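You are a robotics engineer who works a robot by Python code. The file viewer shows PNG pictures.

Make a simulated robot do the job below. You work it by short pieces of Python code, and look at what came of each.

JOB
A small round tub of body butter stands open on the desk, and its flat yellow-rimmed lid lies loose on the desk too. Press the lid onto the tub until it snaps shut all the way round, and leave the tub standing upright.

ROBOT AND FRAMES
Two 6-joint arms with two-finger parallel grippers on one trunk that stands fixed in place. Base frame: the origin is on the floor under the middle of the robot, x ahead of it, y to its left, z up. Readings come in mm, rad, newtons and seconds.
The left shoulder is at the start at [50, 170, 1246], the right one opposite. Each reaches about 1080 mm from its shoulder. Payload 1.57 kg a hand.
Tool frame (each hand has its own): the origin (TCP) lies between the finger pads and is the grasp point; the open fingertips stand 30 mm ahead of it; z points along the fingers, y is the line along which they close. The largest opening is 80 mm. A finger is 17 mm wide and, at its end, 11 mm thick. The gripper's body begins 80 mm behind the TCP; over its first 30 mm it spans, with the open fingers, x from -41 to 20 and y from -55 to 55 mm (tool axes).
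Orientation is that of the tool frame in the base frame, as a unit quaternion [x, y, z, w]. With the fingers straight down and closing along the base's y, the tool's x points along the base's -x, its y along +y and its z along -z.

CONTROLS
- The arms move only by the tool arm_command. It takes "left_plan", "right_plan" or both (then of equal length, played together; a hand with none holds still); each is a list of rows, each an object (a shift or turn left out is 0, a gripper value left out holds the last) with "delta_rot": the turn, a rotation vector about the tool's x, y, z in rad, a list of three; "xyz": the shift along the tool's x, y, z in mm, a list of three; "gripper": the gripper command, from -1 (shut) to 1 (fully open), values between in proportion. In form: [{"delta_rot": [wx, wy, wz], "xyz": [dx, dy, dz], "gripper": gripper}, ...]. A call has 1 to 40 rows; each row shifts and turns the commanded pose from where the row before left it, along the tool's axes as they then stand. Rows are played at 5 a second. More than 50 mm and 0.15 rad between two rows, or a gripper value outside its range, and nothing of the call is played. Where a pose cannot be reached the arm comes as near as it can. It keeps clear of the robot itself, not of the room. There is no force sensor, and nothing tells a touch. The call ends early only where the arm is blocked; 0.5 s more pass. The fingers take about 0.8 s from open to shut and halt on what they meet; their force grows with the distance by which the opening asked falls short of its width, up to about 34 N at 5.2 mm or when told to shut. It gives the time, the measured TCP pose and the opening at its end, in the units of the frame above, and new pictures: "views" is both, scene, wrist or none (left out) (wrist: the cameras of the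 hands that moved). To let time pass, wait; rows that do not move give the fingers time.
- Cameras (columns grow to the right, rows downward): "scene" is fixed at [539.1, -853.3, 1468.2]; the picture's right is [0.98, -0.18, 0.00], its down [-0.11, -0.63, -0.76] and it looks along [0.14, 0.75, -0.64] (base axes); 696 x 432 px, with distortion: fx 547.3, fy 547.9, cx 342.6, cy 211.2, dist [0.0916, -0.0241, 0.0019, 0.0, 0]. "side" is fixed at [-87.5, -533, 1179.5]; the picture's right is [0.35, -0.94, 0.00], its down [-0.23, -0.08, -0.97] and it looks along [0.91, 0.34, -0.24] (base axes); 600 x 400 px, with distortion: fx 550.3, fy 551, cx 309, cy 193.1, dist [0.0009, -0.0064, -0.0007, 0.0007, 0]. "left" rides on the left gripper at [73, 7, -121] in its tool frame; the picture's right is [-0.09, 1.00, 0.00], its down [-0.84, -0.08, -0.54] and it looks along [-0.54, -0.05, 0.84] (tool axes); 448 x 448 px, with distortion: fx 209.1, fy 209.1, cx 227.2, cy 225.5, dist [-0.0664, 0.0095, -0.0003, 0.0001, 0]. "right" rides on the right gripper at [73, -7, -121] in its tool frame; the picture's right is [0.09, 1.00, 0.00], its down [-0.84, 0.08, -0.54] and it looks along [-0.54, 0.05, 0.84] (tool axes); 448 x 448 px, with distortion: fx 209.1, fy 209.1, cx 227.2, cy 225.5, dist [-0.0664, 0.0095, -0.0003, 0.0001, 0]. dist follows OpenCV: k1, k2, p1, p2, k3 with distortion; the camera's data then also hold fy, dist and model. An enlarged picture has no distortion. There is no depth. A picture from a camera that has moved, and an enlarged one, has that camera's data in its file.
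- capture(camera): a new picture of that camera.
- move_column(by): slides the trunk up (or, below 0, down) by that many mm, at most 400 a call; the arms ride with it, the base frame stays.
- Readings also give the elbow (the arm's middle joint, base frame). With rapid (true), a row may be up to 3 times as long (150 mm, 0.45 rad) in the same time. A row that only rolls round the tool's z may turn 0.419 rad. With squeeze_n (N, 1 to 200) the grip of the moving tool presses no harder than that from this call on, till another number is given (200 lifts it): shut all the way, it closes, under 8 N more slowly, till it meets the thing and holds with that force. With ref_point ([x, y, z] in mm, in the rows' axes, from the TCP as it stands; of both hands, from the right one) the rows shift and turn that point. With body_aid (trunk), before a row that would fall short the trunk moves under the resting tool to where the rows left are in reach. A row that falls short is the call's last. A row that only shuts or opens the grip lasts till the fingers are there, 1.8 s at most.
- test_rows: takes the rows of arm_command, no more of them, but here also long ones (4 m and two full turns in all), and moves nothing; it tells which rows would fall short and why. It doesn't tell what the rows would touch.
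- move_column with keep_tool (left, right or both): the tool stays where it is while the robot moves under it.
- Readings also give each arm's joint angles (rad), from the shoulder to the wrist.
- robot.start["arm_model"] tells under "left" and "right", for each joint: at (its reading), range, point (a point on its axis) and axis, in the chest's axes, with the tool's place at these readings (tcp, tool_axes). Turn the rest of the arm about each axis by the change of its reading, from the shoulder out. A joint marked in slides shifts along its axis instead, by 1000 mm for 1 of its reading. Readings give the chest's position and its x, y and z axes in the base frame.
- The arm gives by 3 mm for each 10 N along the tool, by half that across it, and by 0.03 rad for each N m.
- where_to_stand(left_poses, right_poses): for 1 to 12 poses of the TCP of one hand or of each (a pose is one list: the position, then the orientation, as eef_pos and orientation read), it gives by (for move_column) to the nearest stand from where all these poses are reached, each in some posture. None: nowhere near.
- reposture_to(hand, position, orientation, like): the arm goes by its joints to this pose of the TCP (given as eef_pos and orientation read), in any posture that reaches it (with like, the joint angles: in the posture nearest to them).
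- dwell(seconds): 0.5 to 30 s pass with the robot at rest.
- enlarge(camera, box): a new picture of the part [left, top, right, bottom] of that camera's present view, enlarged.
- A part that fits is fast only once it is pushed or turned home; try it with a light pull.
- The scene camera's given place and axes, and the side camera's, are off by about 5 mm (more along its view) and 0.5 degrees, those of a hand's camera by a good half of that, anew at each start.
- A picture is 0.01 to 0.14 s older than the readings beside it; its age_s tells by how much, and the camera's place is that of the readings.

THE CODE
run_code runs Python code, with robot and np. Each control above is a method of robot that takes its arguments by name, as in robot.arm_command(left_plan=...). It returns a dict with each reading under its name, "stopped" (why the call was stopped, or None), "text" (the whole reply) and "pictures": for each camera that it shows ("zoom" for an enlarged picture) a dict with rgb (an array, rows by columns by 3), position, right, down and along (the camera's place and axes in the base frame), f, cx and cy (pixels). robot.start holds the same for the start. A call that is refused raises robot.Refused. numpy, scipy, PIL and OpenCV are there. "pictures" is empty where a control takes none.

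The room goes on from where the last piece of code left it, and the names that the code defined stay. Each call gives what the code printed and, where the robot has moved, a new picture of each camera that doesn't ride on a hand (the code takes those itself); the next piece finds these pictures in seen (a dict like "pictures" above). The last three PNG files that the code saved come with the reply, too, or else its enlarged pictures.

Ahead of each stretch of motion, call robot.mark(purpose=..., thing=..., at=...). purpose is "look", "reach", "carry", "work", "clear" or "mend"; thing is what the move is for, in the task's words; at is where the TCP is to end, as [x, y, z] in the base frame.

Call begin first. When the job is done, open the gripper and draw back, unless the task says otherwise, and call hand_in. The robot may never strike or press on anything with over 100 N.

Request:
begin()

```text
The code runs in /workdir/runs/start0.
clock: 0.0
left_eef_pos: [793.8, 168.6, 1023.7]
left_orientation: [0.001, 1.0, -0.001, 0.0]
left_opening: 79.9
left_joint angles: [0.0, 0.0, 0.202, 0.138, 0.0, -1.567, 0.0]
left_elbow: [691.7, 169.9, 1246.9]
right_eef_pos: [584.2, -538.3, 1024.1]
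right_orientation: [0.0, 1.0, 0.0, 0.0]
right_opening: 79.7
right_joint angles: [0.604, 0.0, 0.124, 0.124, 0.002, -1.569, -0.604]
right_elbow: [499.9, -482.7, 1245.8]
trunk travel left (down, up): [-751.0, 219.0]
chest position: [1.1, 0.5, 1244.7]
chest axes: [[1.0, -0.0002, -0.0015], [0.0002, 1.0, 0.0006], [0.0015, -0.0006, 1.0]]
at 0 s; pictures: scene, side
```

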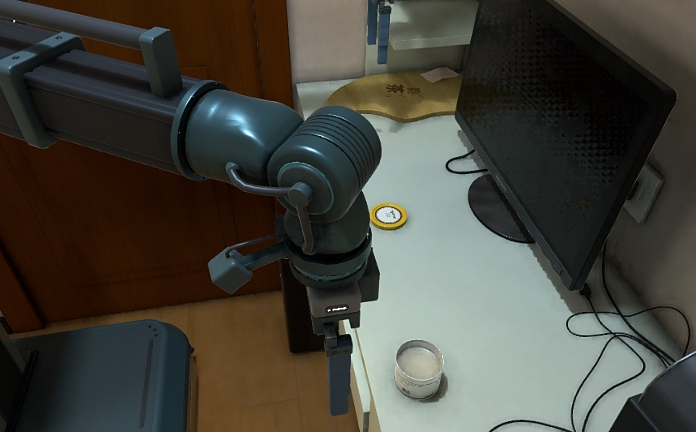

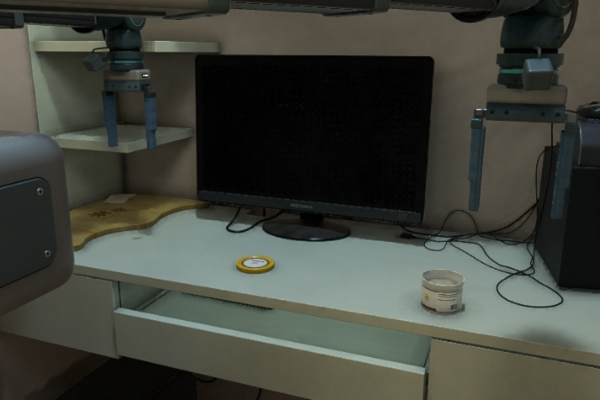

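```python
import numpy as np, cv2
from PIL import Image
print(robot.start.keys())
for k,v in robot.start['pictures'].items(): print(k,{a:b for a,b in v.items() if a!='rgb'})
print(robot.start['arm_model'])
Z={}
Z['s_lid']=robot.enlarge(camera='scene',box=[350,185,430,245])['pictures']['zoom']
Z['s_tub']=robot.enlarge(camera='scene',box=[370,325,470,415])['pictures']['zoom']
Z['d_lid']=robot.enlarge(camera='side',box=[220,240,295,290])['pictures']['zoom']
Z['d_tub']=robot.enlarge(camera='side',box=[400,255,490,325])['pictures']['zoom']
for k,v in Z.items(): print(k,v['rgb'].shape,{a:b for a,b in v.items() if a!='rgb'})
```

```text
dict_keys(['stopped', 'text', 'clock', 'left_eef_pos', 'left_orientation', 'left_opening', 'left_joint angles', 'left_elbow', 'right_eef_pos', 'right_orientation', 'right_opening', 'right_joint angles', 'right_elbow', 'trunk travel left (down, up)', 'chest position', 'chest axes', 'pictures', 'arm_model'])
scene {'position': array([ 539.1, -853.3, 1468.2]), 'right': array([ 0.9842, -0.1769,  0.    ]), 'down': array([-0.114 , -0.6342, -0.7648]), 'along': array([ 0.1353,  0.7527, -0.6443]), 'f': 547.3, 'cx': 342.6, 'cy': 211.2, 'fy': 547.9, 'dist': array([ 0.0916, -0.0241,  0.0019,  0.    ,  0.    ]), 'model': 'radial', 'age_s': 0.041}
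right {'position': array([ 511.1, -544.9, 1145.9]), 'right': array([-0.0922,  0.9957,  0.002 ]), 'down': array([0.8374, 0.0765, 0.5413]), 'along': array([ 0.5387,  0.0516, -0.8409]), 'f': 209.1, 'cx': 227.2, 'cy': 225.5, 'fy': 209.1, 'dist': array([-0.0664,  0.0095, -0.0003,  0.0001,  0.    ]), 'model': 'radial', 'age_s': 0.032}
left {'position': array([ 720.8,  177.2, 1144.5]), 'right': array([0.0916, 0.9958, 0.0015]), 'down': array([ 0.8351, -0.0777,  0.5445]), 'along': array([ 0.5424, -0.0486, -0.8388]), 'f': 209.1, 'cx': 227.2, 'cy': 225.5, 'fy': 209.1, 'dist': array([-0.0664,  0.0095, -0.0003,  0.0001,  0.    ]), 'model': 'radial', 'age_s': 0.029}
side {'position': array([ -87.5, -533. , 1179.5]), 'right': array([ 0.3465, -0.9381,  0.    ]), 'down': array([-0.2295, -0.0848, -0.9696]), 'along': array([ 0.9096,  0.3359, -0.2447]), 'f': 550.3, 'cx': 309.0, 'cy': 193.1, 'fy': 551.0, 'dist': array([ 0.0009, -0.0064, -0.0007,  0.0007,  0.    ]), 'model': 'radial', 'age_s': 0.022}
{'left': {'at': [0.0, 0.0, 0.20281, 0.1384, -0.00035, -1.56713, 0.0], 'range': [[-1.8675, 1.8675], [0.0, 0.0], [0.0, 0.24435], [0.0, 0.24435], [-2.86234, 2.86234], [-2.00713, 2.00713], [-3.00197, 3.00197]], 'point': [[48.3, 170.6, -109.3], [48.1, 170.7, 0.7], [531.0, 170.7, 1.4], [689.4, 170.7, 1.7], [689.4, 170.7, 1.7], [789.4, 170.7, 1.8], [789.7, 170.6, -63.2]], 'axis': [[-0.0015, 0.0006, 1.0], [0.0, 0.0, 0.0], [1.0, 0.0, 0.0015], [1.0, 0.0, 0.0015], [-1.0, 0.0, -0.0015], [0.0, -1.0, 0.0003], [-0.0051, 0.0003, 1.0]], 'slides': [False, False, True, True, False, False, False], 'tcp': [790.5, 170.6, -218.2], 'tool_axes': [[-1.0, 0.0001, -0.0051], [0.0001, 1.0, -0.0003], [0.0051, -0.0003, -1.0]]}, 'right': {'at': [0.60423, 0.00017, 0.12322, 0.12322, 0.00105, -1.56888, -0.60458], 'range': [[-1.8675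, 1.8675], [0.0, 0.0], [0.0, 0.24435], [0.0, 0.24435], [-2.86234, 2.86234], [-2.00713, 2.00713], [-3.00197, 3.00197]], 'point': [[48.3, -169.4, -109.1], [48.1, -169.3, 0.9], [379.9, -398.3, 1.5], [497.7, -479.7, 1.7], [497.7, -479.7, 1.7], [580.0, -536.5, 1.9], [580.3, -536.5, -63.1]], 'axis': [[0.0015, -0.0006, -1.0], [0.0, 0.0, 0.0], [0.823, -0.5681, 0.0016], [0.823, -0.5681, 0.0016], [0.823, -0.5681, 0.0016], [-0.5681, -0.823, -0.0015], [0.0037, -0.0007, -1.0]], 'slides': [False, False, True, True, False, False, False], 'tcp': [580.8, -536.6, -218.1], 'tool_axes': [[-1.0, -0.0004, -0.0037], [-0.0005, 1.0, -0.0007], [0.0037, -0.0007, -1.0]]}}
s_lid (434, 696, 3) {'position': array([ 539.1, -853.3, 1468.2]), 'right': array([ 0.9842, -0.1769,  0.    ]), 'down': array([-0.114 , -0.6342, -0.7648]), 'along': array([ 0.1353,  0.7527, -0.6443]), 'f': 3966.8, 'cx': 5.0, 'cy': 189.5, 'age_s': 0.041}
s_tub (434, 696, 3) {'position': array([ 539.1, -853.3, 1468.2]), 'right': array([ 0.9842, -0.1769,  0.    ]), 'down': array([-0.114 , -0.6342, -0.7648]), 'along': array([ 0.1353,  0.7527, -0.6443]), 'f': 2695.4, 'cx': -29.5, 'cy': -554.3, 'age_s': 0.041}
d_lid (396, 600, 3) {'position': array([ -87.5, -533. , 1179.5]), 'right': array([ 0.3465, -0.9381,  0.    ]), 'down': array([-0.2295, -0.0848, -0.9696]), 'along': array([ 0.9096,  0.3359, -0.2447]), 'f': 4357.7, 'cx': 707.9, 'cy': -371.3, 'age_s': 0.022}
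d_tub (396, 600, 3) {'position': array([ -87.5, -533. , 1179.5]), 'right': array([ 0.3465, -0.9381,  0.    ]), 'down': array([-0.2295, -0.0848, -0.9696]), 'along': array([ 0.9096,  0.3359, -0.2447]), 'f': 3112.6, 'cx': -469.0, 'cy': -349.7, 'age_s': 0.022}
at 0 s; pictures: 003_zoom.png, 004_zoom.png, 005_zoom.png
```

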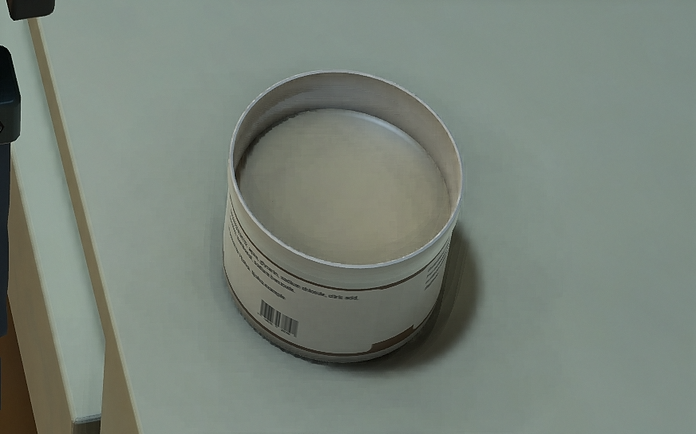

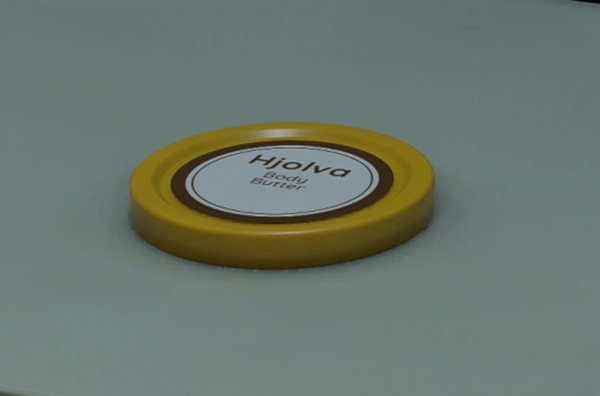

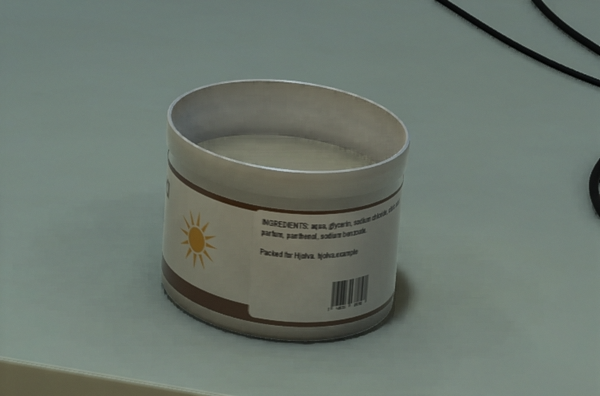

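```python
Image.fromarray(Z['s_lid']['rgb']).save('a.png')
Image.fromarray(robot.start['pictures']['right']['rgb']).resize((896,896),Image.LANCZOS).save('b.png')
Image.fromarray(robot.start['pictures']['left']['rgb']).resize((896,896),Image.LANCZOS).save('c.png')
```

```text
at 0 s; pictures: a.png, b.png, c.png
```

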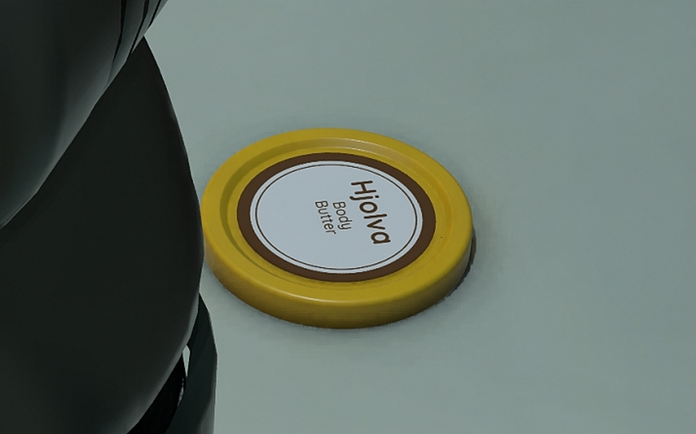

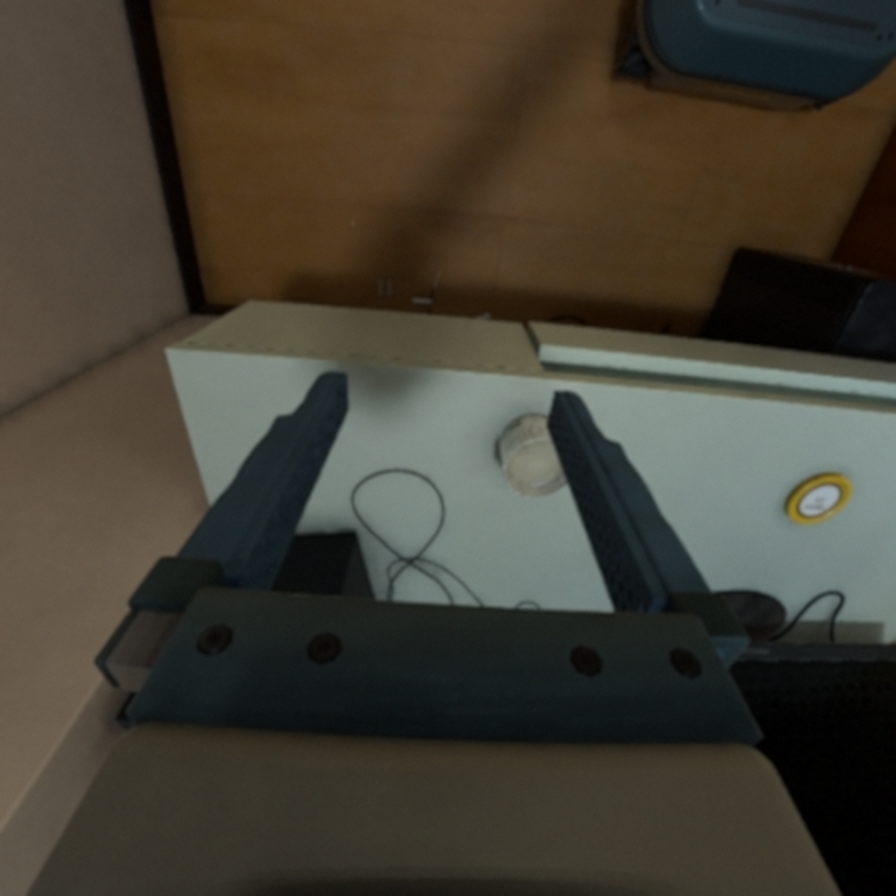

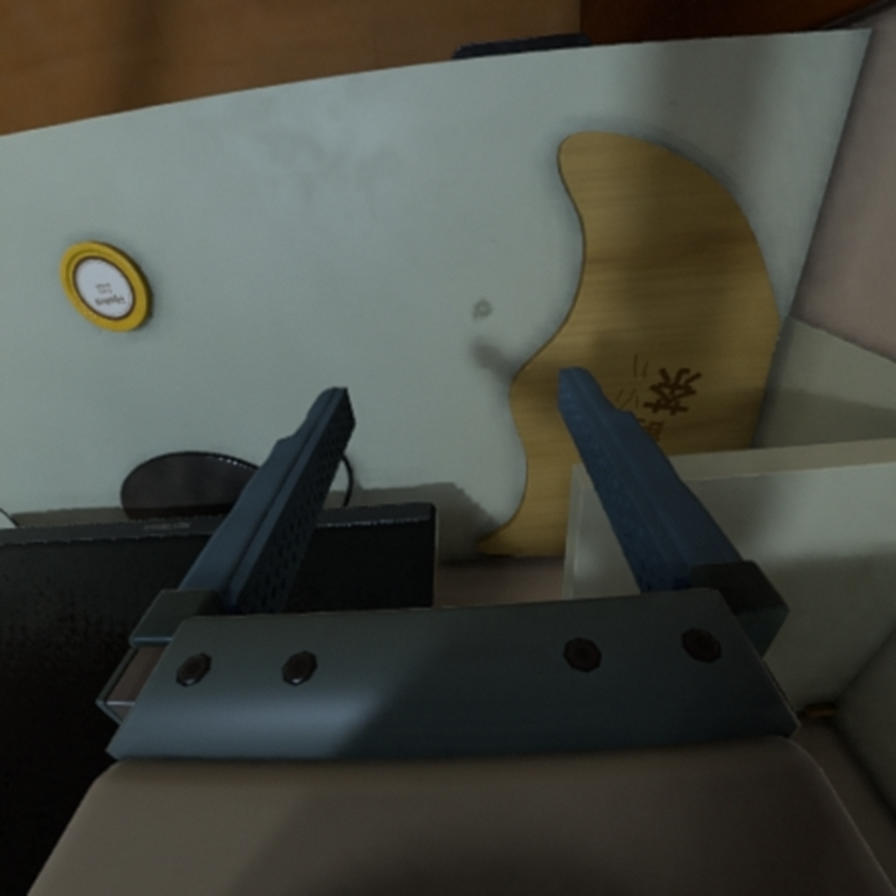

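```python
Z['r_tub']=robot.enlarge(camera='right',box=[232,190,307,265])['pictures']['zoom']
Z['r_lid']=robot.enlarge(camera='right',box=[372,212,447,287])['pictures']['zoom']
Z['l_lid']=robot.enlarge(camera='left',box=[15,105,95,185])['pictures']['zoom']
def ray(c,u,v):
    if 'dist' in c:
        K=np.array([[c['f'],0,c['cx']],[0,c['fy'],c['cy']],[0,0,1]])
        x,y=cv2.undistortPoints(np.array([[[u,v]]],float),K,np.array(c['dist'],float))[0,0]
    else:
        x,y=(u-c['cx'])/c['f'],(v-c['cy'])/c['f']
    d=np.array(c['right'])*x+np.array(c['down'])*y+np.array(c['along'])
    return np.array(c['position'],float),d/np.linalg.norm(d)
def proj(c,P):
    P=np.atleast_2d(P)-np.array(c['position'])
    x=P@c['right'];y=P@c['down'];z=P@c['along']
    x=x/z;y=y/z
    if 'dist' in c:
        k1,k2,p1,p2,k3=c['dist'];r2=x*x+y*y;s=1+k1*r2+k2*r2**2+k3*r2**3
        x,y=x*s+2*p1*x*y+p2*(r2+2*x*x),y*s+p1*(r2+2*y*y)+2*p2*x*y
    return np.c_[x*c['f']+c['cx'],y*c.get('fy',c['f'])+c['cy']]
def tri(rays):
    A=np.zeros((3,3));b=np.zeros(3)
    for o,d in rays:
        M=np.eye(3)-np.outer(d,d);A+=M;b+=M@o
    p=np.linalg.solve(A,b)
    return p,[np.linalg.norm(np.cross(p-o,d)) for o,d in rays]
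def onz(c,u,v,z):
    o,d=ray(c,u,v);return o+d*(z-o[2])/d[2]
print(tri([ray(Z['s_lid'],336,216),ray(Z['d_lid'],282,181)]))
print(tri([ray(Z['s_tub'],346,169),ray(Z['d_tub'],288,125)]))
```

```text
(array([ 757.03553464, -116.24764553,  813.90470362]), [np.float64(1.4383838724079898), np.float64(1.4383838724080318)])
(array([ 713.49130648, -452.0005051 ,  853.00999539]), [np.float64(2.272455883818016), np.float64(2.272455883818057)])
at 0 s; pictures: 006_zoom.png, 007_zoom.png, 008_zoom.png
```

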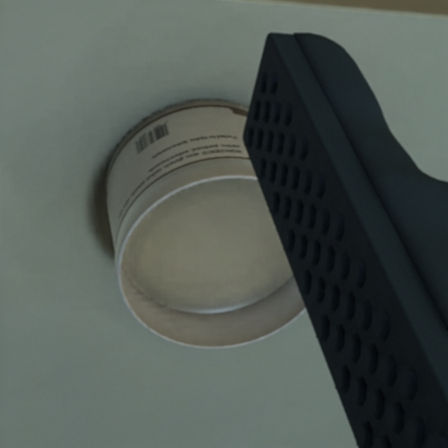

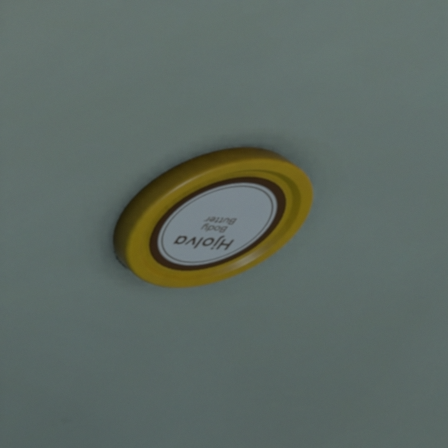

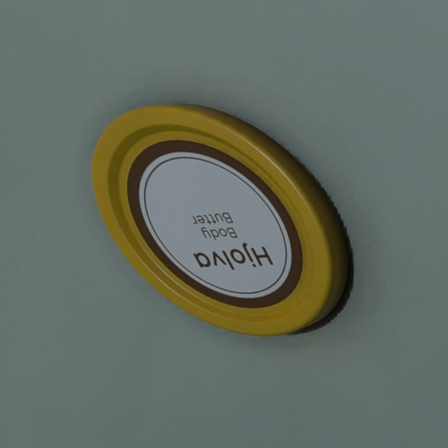

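```python
from scipy.optimize import least_squares
def lid_masks(rgb):
    hsv=cv2.cvtColor(rgb,cv2.COLOR_RGB2HSV)
    y=((hsv[...,0]>12)&(hsv[...,0]<34)&(hsv[...,1]>130)&(hsv[...,2]>35)).astype(np.uint8)
    n,l,s,_=cv2.connectedComponentsWithStats(y)
    k=1+np.argmax(s[1:,4]); y=(l==k).astype(np.uint8)
    cs,_=cv2.findContours(y,cv2.RETR_EXTERNAL,cv2.CHAIN_APPROX_NONE)
    c=max(cs,key=len)
    hull=np.zeros_like(y);cv2.fillConvexPoly(hull,cv2.convexHull(c),1)
    inner=cv2.erode(hull,np.ones((15,15),np.uint8))
    w=((hsv[...,1]<70)&(hsv[...,2]>70)&(inner>0)).astype(np.uint8)
    w=cv2.morphologyEx(w,cv2.MORPH_CLOSE,np.ones((7,7),np.uint8))
    n,l,s,_=cv2.connectedComponentsWithStats(w)
    k=1+np.argmax(s[1:,4]); w=(l==k).astype(np.uint8)
    cs,_=cv2.findContours(w,cv2.RETR_EXTERNAL,cv2.CHAIN_APPROX_NONE)
    return c[:,0,:].astype(float),max(cs,key=len)[:,0,:].astype(float)
def backz(c,pts,z):
    return np.array([onz(c,u,v,z) for u,v in pts])
def fitc(P):
    A=np.c_[2*P[:,:2],np.ones(len(P))];s=np.linalg.lstsq(A,(P[:,:2]**2).sum(1),rcond=None)[0]
    r=np.sqrt(s[2]+s[0]**2+s[1]**2)
    return s[:2],r,np.std(np.linalg.norm(P[:,:2]-s[:2],axis=1))
L={}
for k in ['s_lid','d_lid','r_lid','l_lid']:
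    L[k]=lid_masks(Z[k]['rgb'])
rays=[]
for k in L:
    e=cv2.fitEllipse(L[k][1].astype(np.float32));print(k,e)
    rays.append(ray(Z[k],*e[0]))
print(tri(rays)); print(tri(rays[2:]))
for z in [808,812,816]:
    for k in L: print(z,k,fitc(backz(Z[k],L[k][1][::5],z)))
ims=[]
for k in L:
    im=Z[k]['rgb'].copy()
    for pts in L[k]:
        for u,v in pts.astype(int): im[v,u]=(255,0,0)
    ims.append(cv2.resize(im,None,fx=396/im.shape[0],fy=396/im.shape[0]))
Image.fromarray(np.hstack(ims)).save('a.png')
```

```text
s_lid ((335.803955078125, 216.70819091796875), (111.83158111572266, 172.68450927734375), 94.04742431640625)
d_lid ((281.70269775390625, 180.54953002929688), (71.07202911376953, 193.67446899414062), 87.97859191894531)
r_lid ((216.81536865234375, 223.67701721191406), (68.6298599243164, 127.34062957763672), 65.22933197021484)
l_lid ((214.8003692626953, 224.5286865234375), (112.02433776855469, 178.42906188964844), 132.08193969726562)
(array([ 758.97717429, -112.00244271,  807.819617  ]), [np.float64(3.0356001220476974), np.float64(4.993967073020982), np.float64(3.7054350431111196), np.float64(3.516401423759128)])
(array([ 758.48333966, -111.76414969,  803.17850118]), [np.float64(0.37661901757436295), np.float64(0.3766190175744229)])
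808 s_lid (array([ 759.3385843 , -107.30008672]), np.float64(22.097571376755123), np.float64(0.10779697157638253))
808 d_lid (array([ 768.84621307, -111.32733348]), np.float64(22.46934434791352), np.float64(0.18503718723160215))
808 r_lid (array([ 756.00783876, -117.7390285 ]), np.float64(21.822408132510116), np.float64(0.1755148779652038))
808 l_lid (array([ 758.43908222, -107.56691922]), np.float64(22.025345428990352), np.float64(0.0837730864080402))
812 s_lid (array([ 758.00420936, -111.81992866]), np.float64(21.963687272657907), np.float64(0.10714385451140385))
812 d_lid (array([ 759.62579624, -115.86755062]), np.float64(22.227413318599435), np.float64(0.18304486220085256))
812 r_lid (array([ 753.1086634 , -122.79568397]), np.float64(21.56407835291067), np.float64(0.1734371641094553))
812 l_lid (array([ 757.99166371, -104.18187412]), np.float64(21.763528544225757), np.float64(0.0827772696305112))
816 s_lid (array([ 756.66983442, -116.33977061]), np.float64(21.829803168611956), np.float64(0.10649073744641153))
816 d_lid (array([ 750.40537941, -120.40776775]), np.float64(21.985482289281215), np.float64(0.18105253717009692))
816 r_lid (array([ 750.20948804, -127.85233945]), np.float64(21.305748573297592), np.float64(0.17135945025371274))
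816 l_lid (array([ 757.5442452 , -100.79682902]), np.float64(21.501711659481554), np.float64(0.08178145285297475))
at 0 s; pictures: none, as the robot has not moved
```

```python
Image.fromarray(np.hstack(ims)).save('a.png')
th=np.linspace(0,2*np.pi,180,endpoint=False)
def circ(cx,cy,z,r): return np.c_[cx+r*np.cos(th),cy+r*np.sin(th),np.full_like(th,z)]
def sil(c,rings):
    P=np.vstack([proj(c,circ(*r)) for r in rings]).astype(np.float32)
    return cv2.convexHull(P)
def sd(h,pts): return np.array([cv2.pointPolygonTest(h,(float(u),float(v)),True) for u,v in pts])
zl=806
for k in L:
    c=Z[k];cen,r,_=fitc(backz(c,L[k][1][::5],zl))
    pts=L[k][0][::4]
    if k=='s_lid': pts=pts[pts[:,0]>212]
    f=lambda p: sd(sil(c,[(cen[0],cen[1],zl+p[1],p[0]-1),(cen[0],cen[1],zl+p[1]-1,p[0]),(cen[0],cen[1],zl+p[2],p[0])]),pts)
    s=least_squares(f,[34,2,-7],diff_step=1e-2,loss='soft_l1');print(k,cen,r,s.x,np.std(s.fun))
# tub rim points by hand
T={'s_tub':[(346,71),(231,150),(461,180),(365,267),(270,90),(420,101),(266,234),(440,238)],
   'd_tub':[(168,113),(409,141),(270,80),(310,172),(200,90),(370,102),(220,157),(380,163)],
   'r_tub':[(119,266),(205,347),(230,177),(150,206),(145,327),(275,331)]}
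for z in [845,850,855]:
    for k in T: print(z,k,fitc(backz(Z[k],T[k],z)))
```

```text
s_lid [ 760.00577177 -105.04016574] 22.164513428778367 [34.26623079  1.90256092 -7.6882889 ] 1.7020633259875673
d_lid [ 773.45642148 -109.05722491] 22.590309862557202 [34.60180476  1.60607045 -7.7345202 ] 1.8110544392303902
r_lid [ 757.45742644 -115.21070076] 21.951573022299744 [33.94927269  1.35011132 -6.78289411] 0.9212413645039627
l_lid [ 758.66279148 -109.25944177] 22.15625387135954 [34.63776306  1.44694368 -5.86194102] 1.0575536768163158
845 s_tub (array([ 716.68046075, -443.26893885]), np.float64(31.46754496903729), np.float64(0.27434046456687894))
845 d_tub (array([ 729.61304564, -452.05517405]), np.float64(31.865112947437364), np.float64(0.40815058050660086))
845 r_tub (array([ 716.13747033, -450.12995033]), np.float64(31.17899970620145), np.float64(0.2214905375281761))
850 s_tub (array([ 715.25571379, -446.55866174]), np.float64(31.215077502977966), np.float64(0.2721394017895311))
850 d_tub (array([ 717.39909876, -453.26511166]), np.float64(31.388803336857745), np.float64(0.402049674968342))
850 r_tub (array([ 712.73040037, -451.70472683]), np.float64(30.660903998233078), np.float64(0.2178100699720144))
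855 s_tub (array([ 713.83096683, -449.84838463]), np.float64(30.962610036920932), np.float64(0.269938339012217))
855 d_tub (array([ 705.18515189, -454.47504927]), np.float64(30.91249372628), np.float64(0.39594876943015367))
855 r_tub (array([ 709.32333041, -453.27950333]), np.float64(30.142808290248897), np.float64(0.21412960241593254))
at 0 s; pictures: none, as the robot has not moved
```

```python
print(robot.test_rows(right_plan=[{"xyz":[-174,427,0]},{"xyz":[0,0,20]},{"xyz":[0,0,30]},{"xyz":[0,0,140]}])['text'])
print(robot.where_to_stand(right_poses=[[758,-111,832,0,1,0,0],[716,-451,880,0,1,0,0]])['text'])
print(robot.where_to_stand(right_poses=[[758,-111,832,0,1,0,0]])['text'])
S=robot.start['pictures']
for nm,c,pts in [('desk edge left cam',S['left'],[(0,67),(200,35),(434,15)]),('board',S['left'],[(256,192),(280,78),(290,135),(262,240)]),('desk edge right',S['right'],[(84,175),(270,188),(440,203)])]:
    print(nm,[onz(c,u,v,800).round() for u,v in pts])
print('mon',[onz(S['scene'],u,v,805).round() for u,v in [(470,195),(490,232),(520,242)]])
print(tri([ray(S['scene'],572,291),ray(S['side'],422,224)]),tri([ray(S['scene'],456,117),ray(S['side'],198,200)]),tri([ray(S['scene'],676,93),ray(S['side'],434,57)]))
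# tub foot
foot={'s_tub':[(225,272),(245,318),(290,351),(345,364),(400,351)],'d_tub':[(163,290),(200,321),(260,338),(310,342),(360,335),(390,316)]}
for z in [796,800,804]:
    for k in foot: print(z,k,fitc(backz(Z[k],foot[k],z)))
```

```text
right hand would fall short: row 2, 3, 4 (row 2: the arm can't take that pose from this posture; short by 20.0 mm and 0.0 rad; no clear posture reaches the last pose from here; with body_aid the robot looks for a place from which the rows are in reach)
by: None
by: None
desk edge left cam [array([ 649., -137.,  800.]), array([652., 149., 800.]), array([651., 448., 800.])]
board [array([877., 215., 800.]), array([708., 252., 800.]), array([785., 270., 800.]), array([986., 225., 800.])]
desk edge right [array([ 651., -783.,  800.]), array([ 647., -455.,  800.]), array([ 642., -112.,  800.])]
mon [array([930., -74., 805.]), array([ 928., -182.,  805.]), array([ 969., -215.,  805.])]
(array([ 962.41334752, -380.10123969,  857.41532575]), [np.float64(3.4716510530722298), np.float64(3.4716510530723)]) (array([964.01203231, 126.15758743, 857.40734284]), [np.float64(0.8672648745872341), np.float64(0.8672648745872235)]) (array([ 984.92634265, -384.1292288 , 1175.46451611]), [np.float64(1.9058820795632028), np.float64(1.9058820795631053)])
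796 s_tub (array([ 718.05710593, -442.08647246]), np.float64(31.37935482792918), np.float64(0.16171784528831978))
796 d_tub (array([ 729.47855794, -452.02803559]), np.float64(31.67320169370476), np.float64(0.14446674314397834))
800 s_tub (array([ 716.992202  , -444.53344377]), np.float64(31.19262852727306), np.float64(0.1607555254710004))
800 d_tub (array([ 720.9572692 , -452.87259324]), np.float64(31.342842354014262), np.float64(0.1429599192259181))
804 s_tub (array([ 715.92729806, -446.98041507]), np.float64(31.005902226596792), np.float64(0.15979320565381314))
804 d_tub (array([ 712.43598046, -453.71715088]), np.float64(31.012483014295903), np.float64(0.1414530953079317))
at 0 s; pictures: scene, side
```

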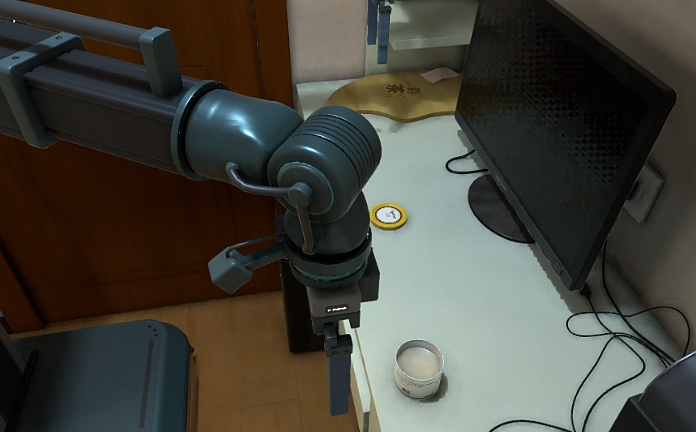

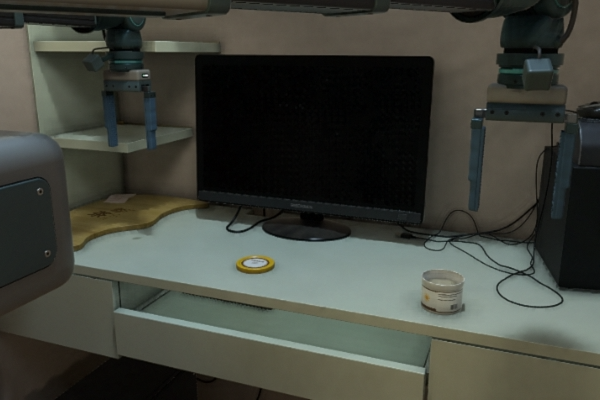

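```python
for z in [1024,1000,974,950,924,900,874,850,832,824]:
    print(z,robot.where_to_stand(right_poses=[[758,-111,z,0,1,0,0]])['text'])
for dz in [1,2,3,5,10,-5]:
    print(dz,robot.test_rows(right_plan=[{"xyz":[0,0,dz]}])['text'])
print(robot.test_rows(right_plan=[{"xyz":[-174,427,0]}],left_plan=[{"xyz":[240,0,0]}])['text'])
print(robot.test_rows(right_plan=[{"xyz":[-174,427,150]}])['text'])
import inspect
print([a for a in dir(robot) if not a.startswith('_')])
```

```text
1024 by: None
1000 by: None
974 by: None
950 by: None
924 by: None
900 by: None
874 by: None
850 by: None
832 by: None
824 by: None
1 every row is in reach
2 every row is in reach
3 every row is in reach
5 right hand would fall short: row 1 (row 1: the arm can't take that pose from this posture; short by 5.0 mm and 0.0 rad; no clear posture reaches the last pose from here; with body_aid the robot looks for a place from which the rows are in reach)
10 right hand would fall short: row 1 (row 1: the arm can't take that pose from this posture; short by 10.0 mm and 0.0 rad; no clear posture reaches the last pose from here; with body_aid the robot looks for a place from which the rows are in reach)
-5 right hand would fall short: row 1 (row 1: the arm can't take that pose from this posture; short by 5.0 mm and 0.0 rad; no clear posture reaches the last pose from here; with body_aid the robot looks for a place from which the rows are in reach)
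every row is in reach
right hand would fall short: row 1 (row 1: the arm can't take that pose from this posture; short by 480.0 mm and 0.0 rad; the last pose is in reach with the trunk moved by -150.0 mm; with body_aid the robot looks for a place from which the rows are in reach)
['Refused', 'start']
at 0 s; pictures: scene, side
```

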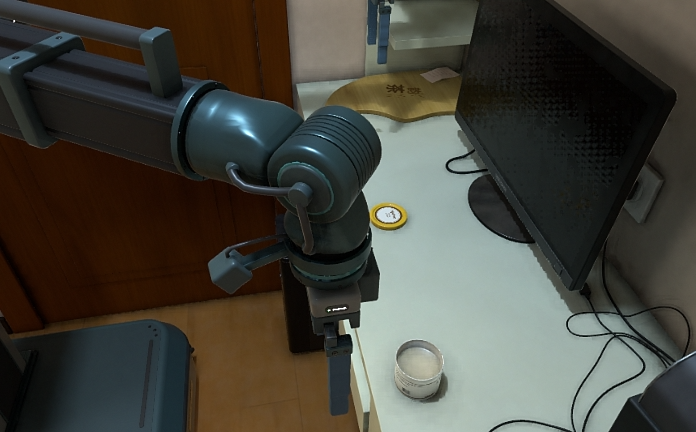

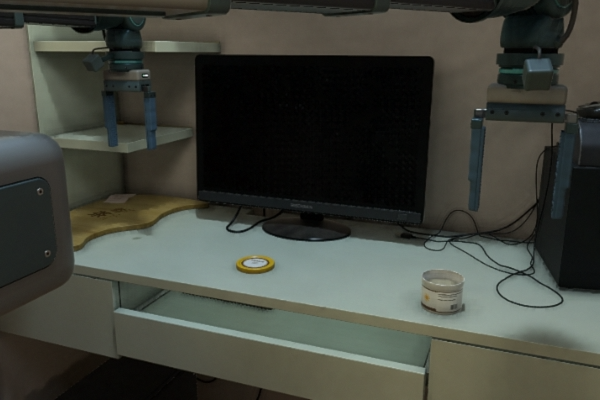

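```python
from scipy.spatial.transform import Rotation as Rot
state=dict(robot.start)
def upd(r):
    global state
    for k in r:
        if k not in('pictures','text'): state[k]=r[k]
    print('stopped',r['stopped'],'t',r.get('clock'),'R',r.get('right_eef_pos'),r.get('right_orientation'),r.get('right_opening'),'L',r.get('left_eef_pos'),'chest',r.get('chest position'))
    return r
RD=Rot.from_quat([0,1,0,0])
def rows(dbase,n,grip=None):
    d=RD.inv().apply(np.array(dbase,float))
    t=np.linspace(0,1,n+1);s=(1-np.cos(np.pi*t))/2
    out=[]
    for a in np.diff(s):
        r={"xyz":[float(x) for x in d*a]}
        if grip is not None: r['gripper']=grip
        out.append(r)
    return out
p=np.array(state['right_eef_pos'])
rp=rows([758-p[0],-111.5-p[1],0],16); lp=rows([-200,0,0],16)
print(max(np.linalg.norm(r['xyz']) for r in rp))
robot.mark(purpose='reach',thing='lid',at=[758,-111.5,831])
r=upd(robot.arm_command(right_plan=rp,left_plan=lp,views='wrist'))
print(r['text'])
P1=r['pictures']
Image.fromarray(P1['right']['rgb']).resize((896,896),Image.LANCZOS).save('a.png')
```

```text
44.95177793993664
stopped None t 4.2 R [757.7, -110.8, 1024.1] [0.0, 1.0, 0.0, 0.0] 79.7 L [594.9, 171.0, 1024.7] chest [2.2, -0.8, 1244.4]
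clock: 4.2
left_eef_pos: [594.9, 171.0, 1024.7]
left_orientation: [0.001, 1.0, -0.001, 0.0]
left_opening: 79.9
left_joint angles: [0.002, 0.0, 0.101, 0.04, 0.0, -1.569, -0.002]
left_elbow: [493.1, 170.0, 1247.9]
right_eef_pos: [757.7, -110.8, 1024.1]
right_orientation: [0.0, 1.0, 0.0, 0.0]
right_opening: 79.7
right_joint angles: [-0.084, 0.0, 0.154, 0.154, 0.0, -1.569, 0.082]
right_elbow: [652.2, -121.5, 1248.0]
left joints allow a turn about the tool's z of: [2.967, -2.967]
right joints allow a turn about the tool's z of: [2.793, -2.967]
trunk travel left (down, up): [-751.0, 219.0]
chest position: [2.2, -0.8, 1244.4]
chest axes: [[1.0, 0.0, -0.0014], [0.0, 1.0, -0.0001], [0.0014, 0.0001, 1.0]]
at 4 s; pictures: scene, side, a.png
```

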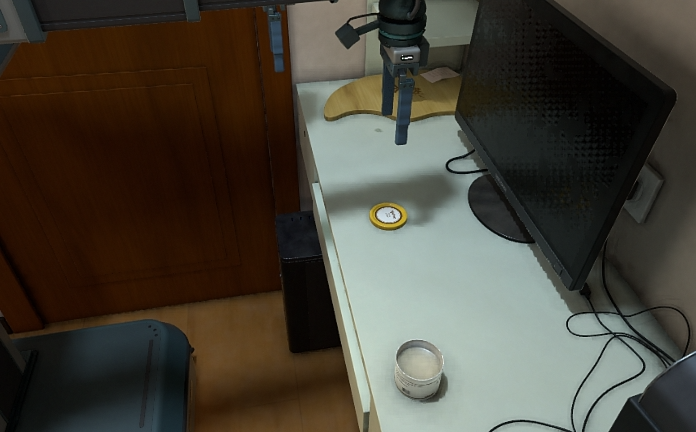

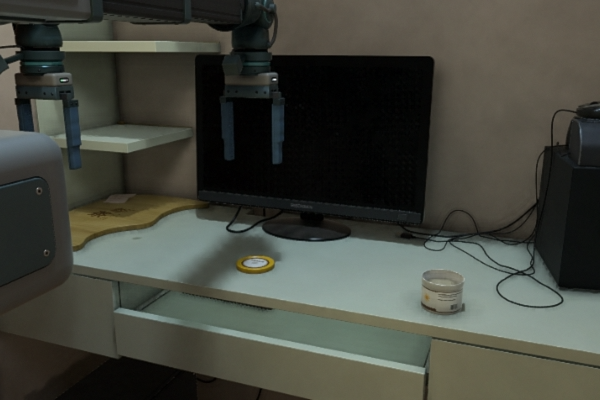

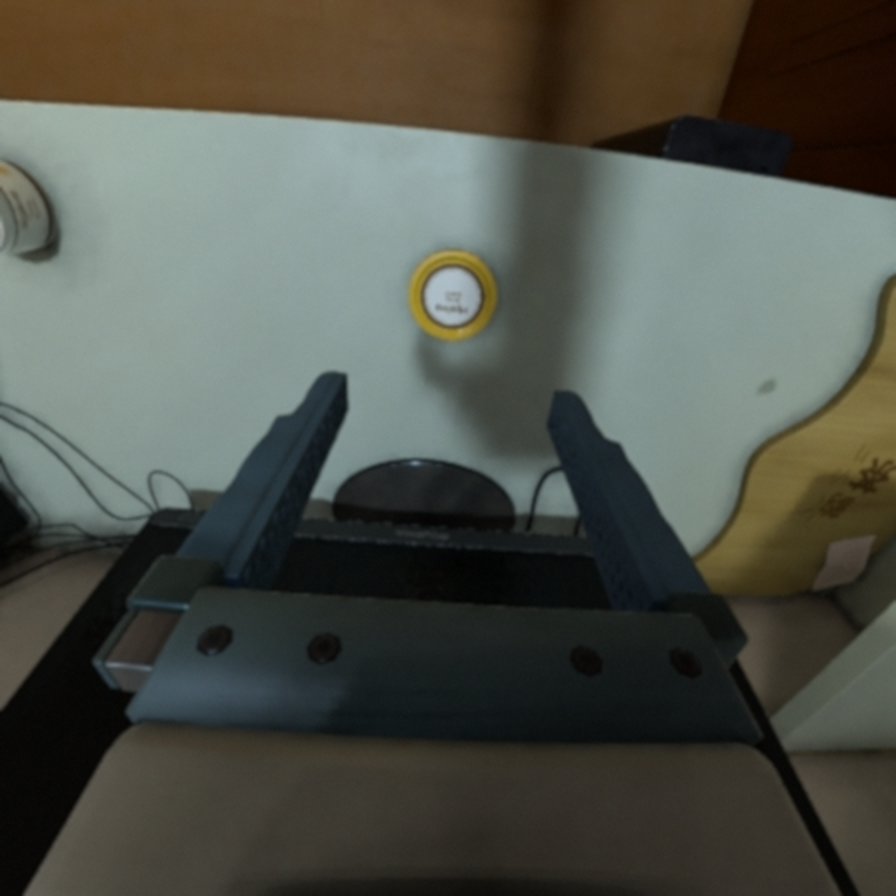

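```python
Z['r_lid1']=robot.enlarge(camera='right',box=[189,110,264,185])['pictures']['zoom']
Z['r_fing']=robot.enlarge(camera='right',box=[150,130,310,290])['pictures']['zoom']
Z['d_f1']=robot.enlarge(camera='side',box=[200,110,300,177])['pictures']['zoom']
Z['s_f1']=robot.enlarge(camera='scene',box=[340,85,456,157])['pictures']['zoom']
pose1=(np.array(state['right_eef_pos']),np.array(state['right_orientation']))
L['r_lid1']=lid_masks(Z['r_lid1']['rgb'])
for z in [800,804,808]:
    for k in ['r_lid','l_lid','r_lid1']: print(z,k,fitc(backz(Z[k],L[k][1][::5],z)))
print(fitc(backz(Z['r_lid1'],L['r_lid1'][0][::5],804)))
print({a:b for a,b in Z['r_lid1'].items() if a!='rgb'})
```

```text
800 r_lid (array([ 761.80618949, -107.62571754]), np.float64(22.339067691749673), np.float64(0.17967030567667924))
800 l_lid (array([ 759.33391924, -114.33700943]), np.float64(22.548979198469763), np.float64(0.08576471996309183))
800 r_lid1 (array([ 760.13067232, -113.09918318]), np.float64(22.44602138051795), np.float64(0.06684629444795503))
804 r_lid (array([ 758.90701413, -112.68237302]), np.float64(22.080737912123467), np.float64(0.17759259182093937))
804 l_lid (array([ 758.88650073, -110.95196432]), np.float64(22.28716231372101), np.float64(0.08476890318556365))
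804 r_lid1 (array([ 759.25068769, -113.16979448]), np.float64(22.18622946640812), np.float64(0.06607261048443926))
808 r_lid (array([ 756.00783876, -117.7390285 ]), np.float64(21.822408132510116), np.float64(0.1755148779652038))
808 l_lid (array([ 758.43908222, -107.56691922]), np.float64(22.025345428990352), np.float64(0.0837730864080402))
808 r_lid1 (array([ 758.37070305, -113.24040579]), np.float64(21.926437552271107), np.float64(0.06529892652091858))
(array([ 759.09817153, -113.04341208]), np.float64(34.81835539263574), np.float64(0.1005536497356205))
{'position': array([ 684.1, -119.2, 1145.6]), 'right': array([-0.0916,  0.9958,  0.0026]), 'down': array([0.837 , 0.0756, 0.5419]), 'along': array([ 0.5393,  0.0518, -0.8404]), 'f': 1209.0, 'cx': 228.1, 'cy': 682.9, 'age_s': 0.041}
at 4 s; pictures: 035_zoom.png, 036_zoom.png, 037_zoom.png
```

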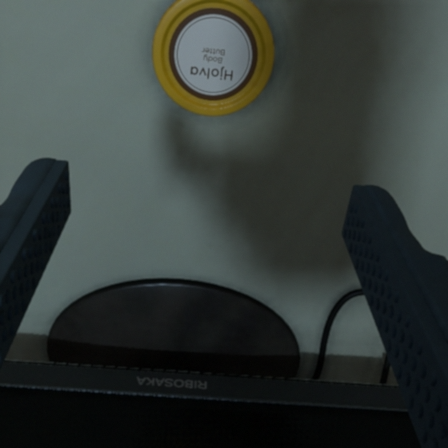

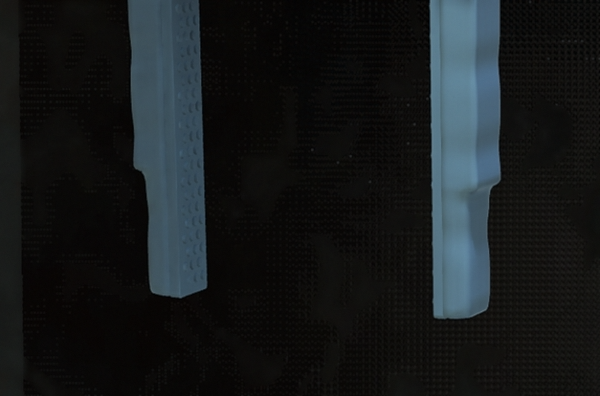

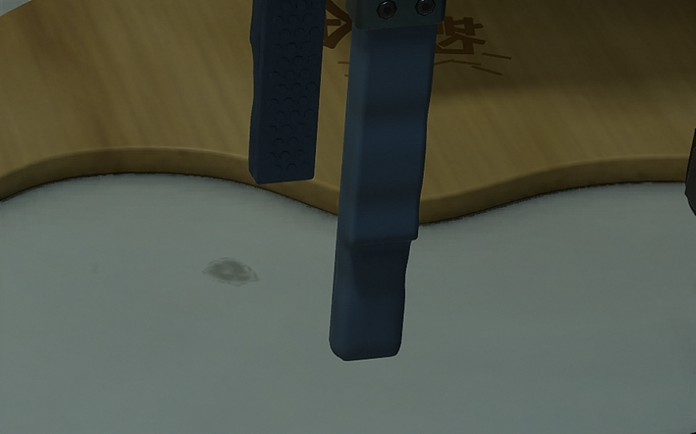

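```python
def toolpts(pose,pts): return pose[0]+Rot.from_quat(pose[1]).apply(pts)
w=79.7/2
cor=np.array([[8.5,-w,30],[-8.5,-w,30],[8.5,w,30],[-8.5,w,30]])
for k in ['r_fing','d_f1','s_f1']: print(k,proj(Z[k],toolpts(pose1,cor)).round(1))
Z['r_fa']=robot.enlarge(camera='right',box=[140,175,200,235])['pictures']['zoom']
Z['r_fb']=robot.enlarge(camera='right',box=[255,180,315,240])['pictures']['zoom']
ims=[]
for k in ['r_fa','r_fb']:
    im=(np.clip((Z[k]['rgb']/255.)**0.6*1.2,0,1)*255).astype(np.uint8).copy()
    q=proj(Z[k],toolpts(pose1,cor));print(k,q.round(1),Z[k]['f'])
    for u,v in q: cv2.circle(im,(int(round(u)),int(round(v))),2,(255,0,0),-1)
    ims.append(im)
Image.fromarray(np.hstack(ims)).save('a.png')
```

```text
r_fing [[ 81.8 161.4]
 [ 83.8 215. ]
 [360.3 184.9]
 [347.6 236. ]]
d_f1 [[409.4 335. ]
 [433.5 324.2]
 [163.1 316.5]
 [190.4 306.2]]
s_f1 [[330.7 349. ]
 [393.6 342.7]
 [259.8 195. ]
 [318.9 189.5]]
r_fa [[ 289.1   91.4]
 [ 294.4  234.7]
 [1033.8  154.4]
 [ 999.8  291. ]] 1529.0
r_fb [[-561.7   54. ]
 [-556.4  197.3]
 [ 183.   117. ]
 [ 149.   253.6]] 1529.0
at 4 s; pictures: a.png
```

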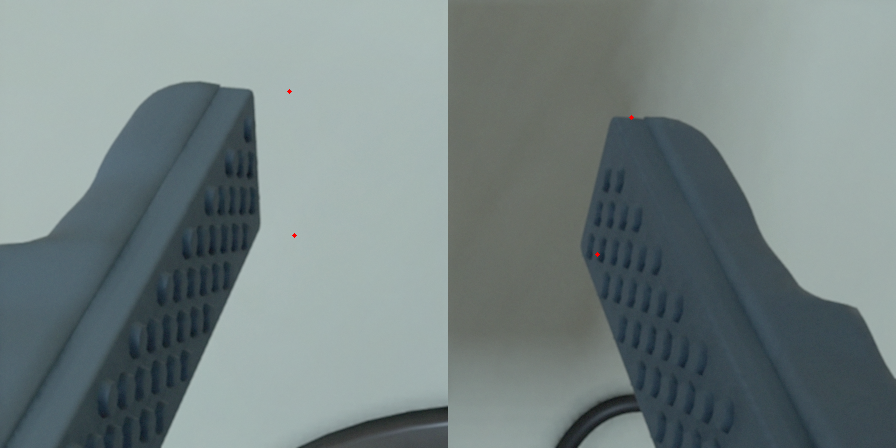

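```python
r=upd(robot.move_column(by=-170))
print(r['text'])
pose2=(np.array(state['right_eef_pos']),np.array(state['right_orientation']))
c=robot.capture(camera='right')['pictures']['right']
uv=proj(c,[759,-113,804])[0];print(uv)
Z['r_lid2']=robot.enlarge(camera='right',box=[int(uv[0]-75),int(uv[1]-70),int(uv[0]+75),int(uv[1]+80)])['pictures']['zoom']
Z['d_f2']=robot.enlarge(camera='side',box=[205,215,305,282])['pictures']['zoom']
Z['s_f2']=robot.enlarge(camera='scene',box=[335,170,451,242])['pictures']['zoom']
L['r_lid2']=lid_masks(Z['r_lid2']['rgb'])
for z in [800,804,808]:
    for k in ['r_lid','r_lid1','r_lid2']: print(z,k,fitc(backz(Z[k],L[k][1][::5],z)))
for k in ['d_f2','s_f2']: print(k,proj(Z[k],toolpts(pose2,cor)).round(1))
```

```text
stopped None t 6.6 R [757.6, -111.7, 853.4] [0.0, 1.0, 0.0, 0.0] 79.7 L [593.9, 170.9, 853.5] chest [0.8, 0.5, 1074.7]
clock: 6.6
left_eef_pos: [593.9, 170.9, 853.5]
left_orientation: [0.001, 1.0, -0.001, 0.0]
left_opening: 79.9
left_joint angles: [0.0, 0.0, 0.101, 0.04, 0.0, -1.569, -0.002]
left_elbow: [494.1, 169.5, 1075.1]
right_eef_pos: [757.6, -111.7, 853.4]
right_orientation: [0.0, 1.0, 0.0, 0.0]
right_opening: 79.7
right_joint angles: [-0.084, 0.0, 0.154, 0.154, 0.0, -1.569, 0.082]
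right_elbow: [656.3, -117.5, 1076.1]
trunk travel left (down, up): [-581.0, 389.0]
chest position: [0.8, 0.5, 1074.7]
chest axes: [[1.0, 0.0, -0.0014], [0.0, 1.0, -0.0001], [0.0014, 0.0001, 1.0]]
[226.24576894 191.06571989]
800 r_lid (array([ 761.80618949, -107.62571754]), np.float64(22.339067691749673), np.float64(0.17967030567667924))
800 r_lid1 (array([ 760.13067232, -113.09918318]), np.float64(22.44602138051795), np.float64(0.06684629444795503))
800 r_lid2 (array([ 755.94510145, -121.99749504]), np.float64(14.79793679492821), np.float64(2.6899609229050228))
804 r_lid (array([ 758.90701413, -112.68237302]), np.float64(22.080737912123467), np.float64(0.17759259182093937))
804 r_lid1 (array([ 759.25068769, -113.16979448]), np.float64(22.18622946640812), np.float64(0.06607261048443926))
804 r_lid2 (array([ 754.32497407, -121.92705741]), np.float64(14.461428851906017), np.float64(2.628790691570845))
808 r_lid (array([ 756.00783876, -117.7390285 ]), np.float64(21.822408132510116), np.float64(0.1755148779652038))
808 r_lid1 (array([ 758.37070305, -113.24040579]), np.float64(21.926437552271107), np.float64(0.06529892652091858))
808 r_lid2 (array([ 752.70484669, -121.85661977]), np.float64(14.124920908864297), np.float64(2.567620460236683))
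d_f2 [[392.8 273.5]
 [415.7 254.4]
 [156.7 240.8]
 [182.5 222.8]]
s_f2 [[325.4 330.3]
 [381.3 323.5]
 [264.1 164.1]
 [316.9 158.2]]
at 7 s; pictures: scene, side, 042_zoom.png, 043_zoom.png, 044_zoom.png
```

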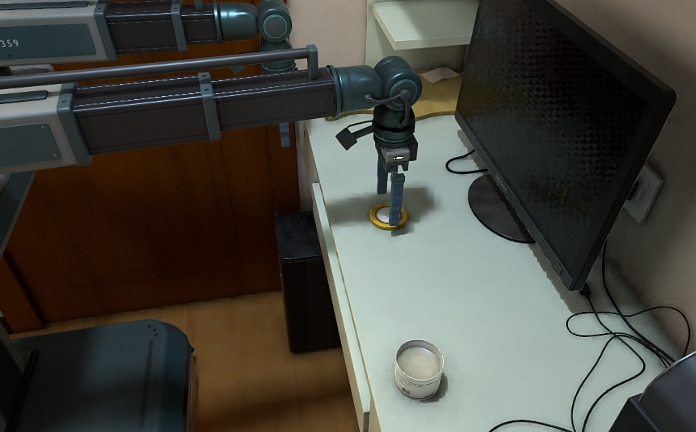

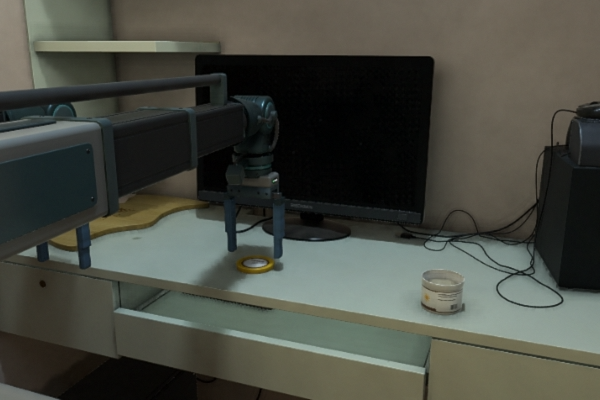

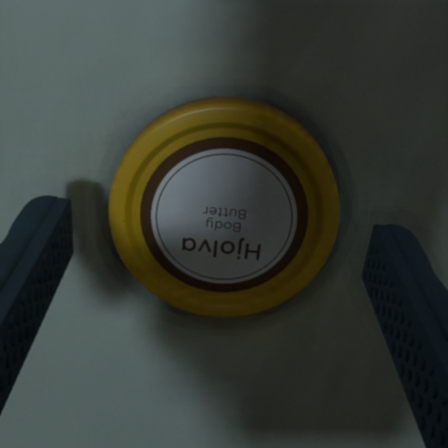

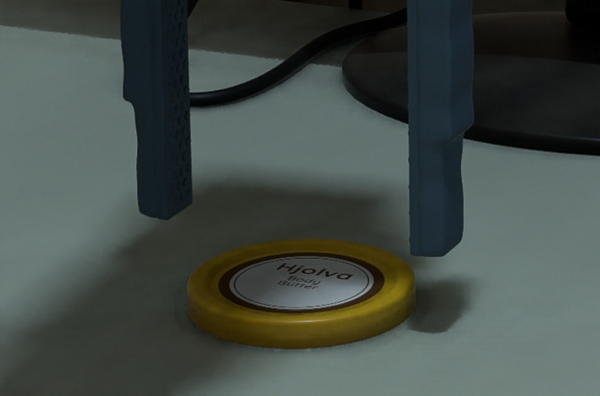

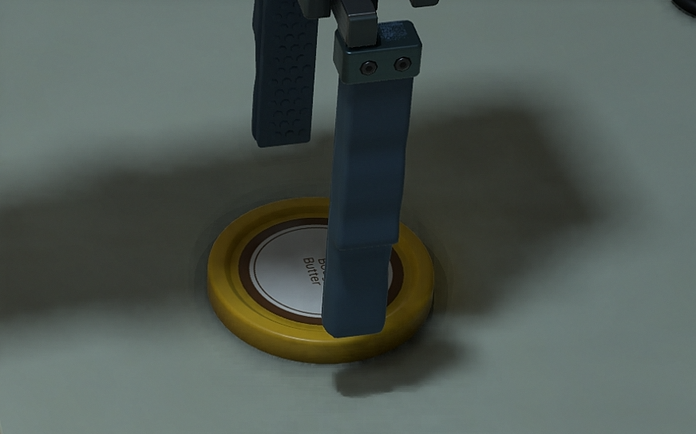

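```python
from scipy.ndimage import map_coordinates
def ring_edge(c,cen,z,r0,dr,sign,chan=2,n=90,keep=None):
    # strongest radial edge of given sign near a predicted horizontal circle
    g=cv2.GaussianBlur(np.log(c['rgb'][...,chan].astype(float)+8),(0,0),0.7)
    out=[]
    for a in np.linspace(0,2*np.pi,n,endpoint=False):
        if keep is not None and not keep(a): continue
        rr=np.linspace(r0-dr,r0+dr,121)
        uv=proj(c,np.c_[cen[0]+rr*np.cos(a),cen[1]+rr*np.sin(a),np.full_like(rr,z)])
        v=map_coordinates(g,[uv[:,1],uv[:,0]],order=3,mode='nearest')
        d=np.gradient(v)*sign;i=np.argmax(d)
        if 0<i<120: out.append(uv[i])
    return np.array(out)
def rfit(P):
    c,r,s=fitc(P)
    f=lambda p: np.linalg.norm(P[:,:2]-p[:2],axis=1)-p[2]
    o=least_squares(f,[c[0],c[1],r],loss='cauchy',f_scale=0.15)
    return o.x.round(2),round(float(np.median(abs(o.fun))),3)
E={}
for k in ['r_lid','r_lid1','r_lid2']:
    E[k]=ring_edge(Z[k],[759,-113],804,22.2,2.5,-1)
for z in [800,802,804,806,808]:
    print(z,[rfit(backz(Z[k],E[k],z)) for k in E])
print(tri([ray(Z['d_lid'],281.7-17.2,180.5+26.4),ray(Z['s_lid'],335.8+7.2,216.7+17.5)]))
print(Z['r_lid2']['position'])
```

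```text
800 [(array([ 761.8 , -107.63,   22.73]), 0.053), (array([ 760.19, -113.02,   22.59]), 0.021), (array([ 763.33, -112.95,   22.96]), 0.018)]
802 [(array([ 760.35, -110.16,   22.6 ]), 0.053), (array([ 759.75, -113.05,   22.46]), 0.02), (array([ 762.44, -113.02,   22.7 ]), 0.018)]
804 [(array([ 758.9 , -112.68,   22.47]), 0.053), (array([ 759.31, -113.09,   22.33]), 0.02), (array([ 761.54, -113.09,   22.44]), 0.018)]
806 [(array([ 757.45, -115.21,   22.34]), 0.053), (array([ 758.87, -113.13,   22.2 ]), 0.02), (array([ 760.65, -113.16,   22.18]), 0.017)]
808 [(array([ 756.  , -117.74,   22.21]), 0.052), (array([ 758.43, -113.16,   22.07]), 0.02), (array([ 759.76, -113.22,   21.92]), 0.017)]
(array([ 760.59778545, -110.74201112,  804.35907037]), [np.float64(0.09507111982685883), np.float64(0.09507111982689549)])
[ 684.7 -118.9  975.9]
at 7 s; pictures: none, as the robot has not moved
```

```python
robot.mark(purpose='reach',thing='lid',at=[760.5,-110.8,828.5])
r=upd(robot.move_column(by=-25))
pose3=(np.array(state['right_eef_pos']),np.array(state['right_orientation']))
Z['r_lid3']=robot.enlarge(camera='right',box=[147,125,307,285])['pictures']['zoom']
Z['d_f3']=robot.enlarge(camera='side',box=[205,215,305,282])['pictures']['zoom']
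Z['s_f3']=robot.enlarge(camera='scene',box=[335,175,451,247])['pictures']['zoom']
```

```text
stopped None t 7.6 R [757.1, -111.1, 828.4] [0.0, 1.0, 0.0, 0.0] 79.7 L [592.6, 171.9, 828.3] chest [2.3, 0.1, 1048.8]
at 8 s; pictures: scene, side, 047_zoom.png, 048_zoom.png, 049_zoom.png
```

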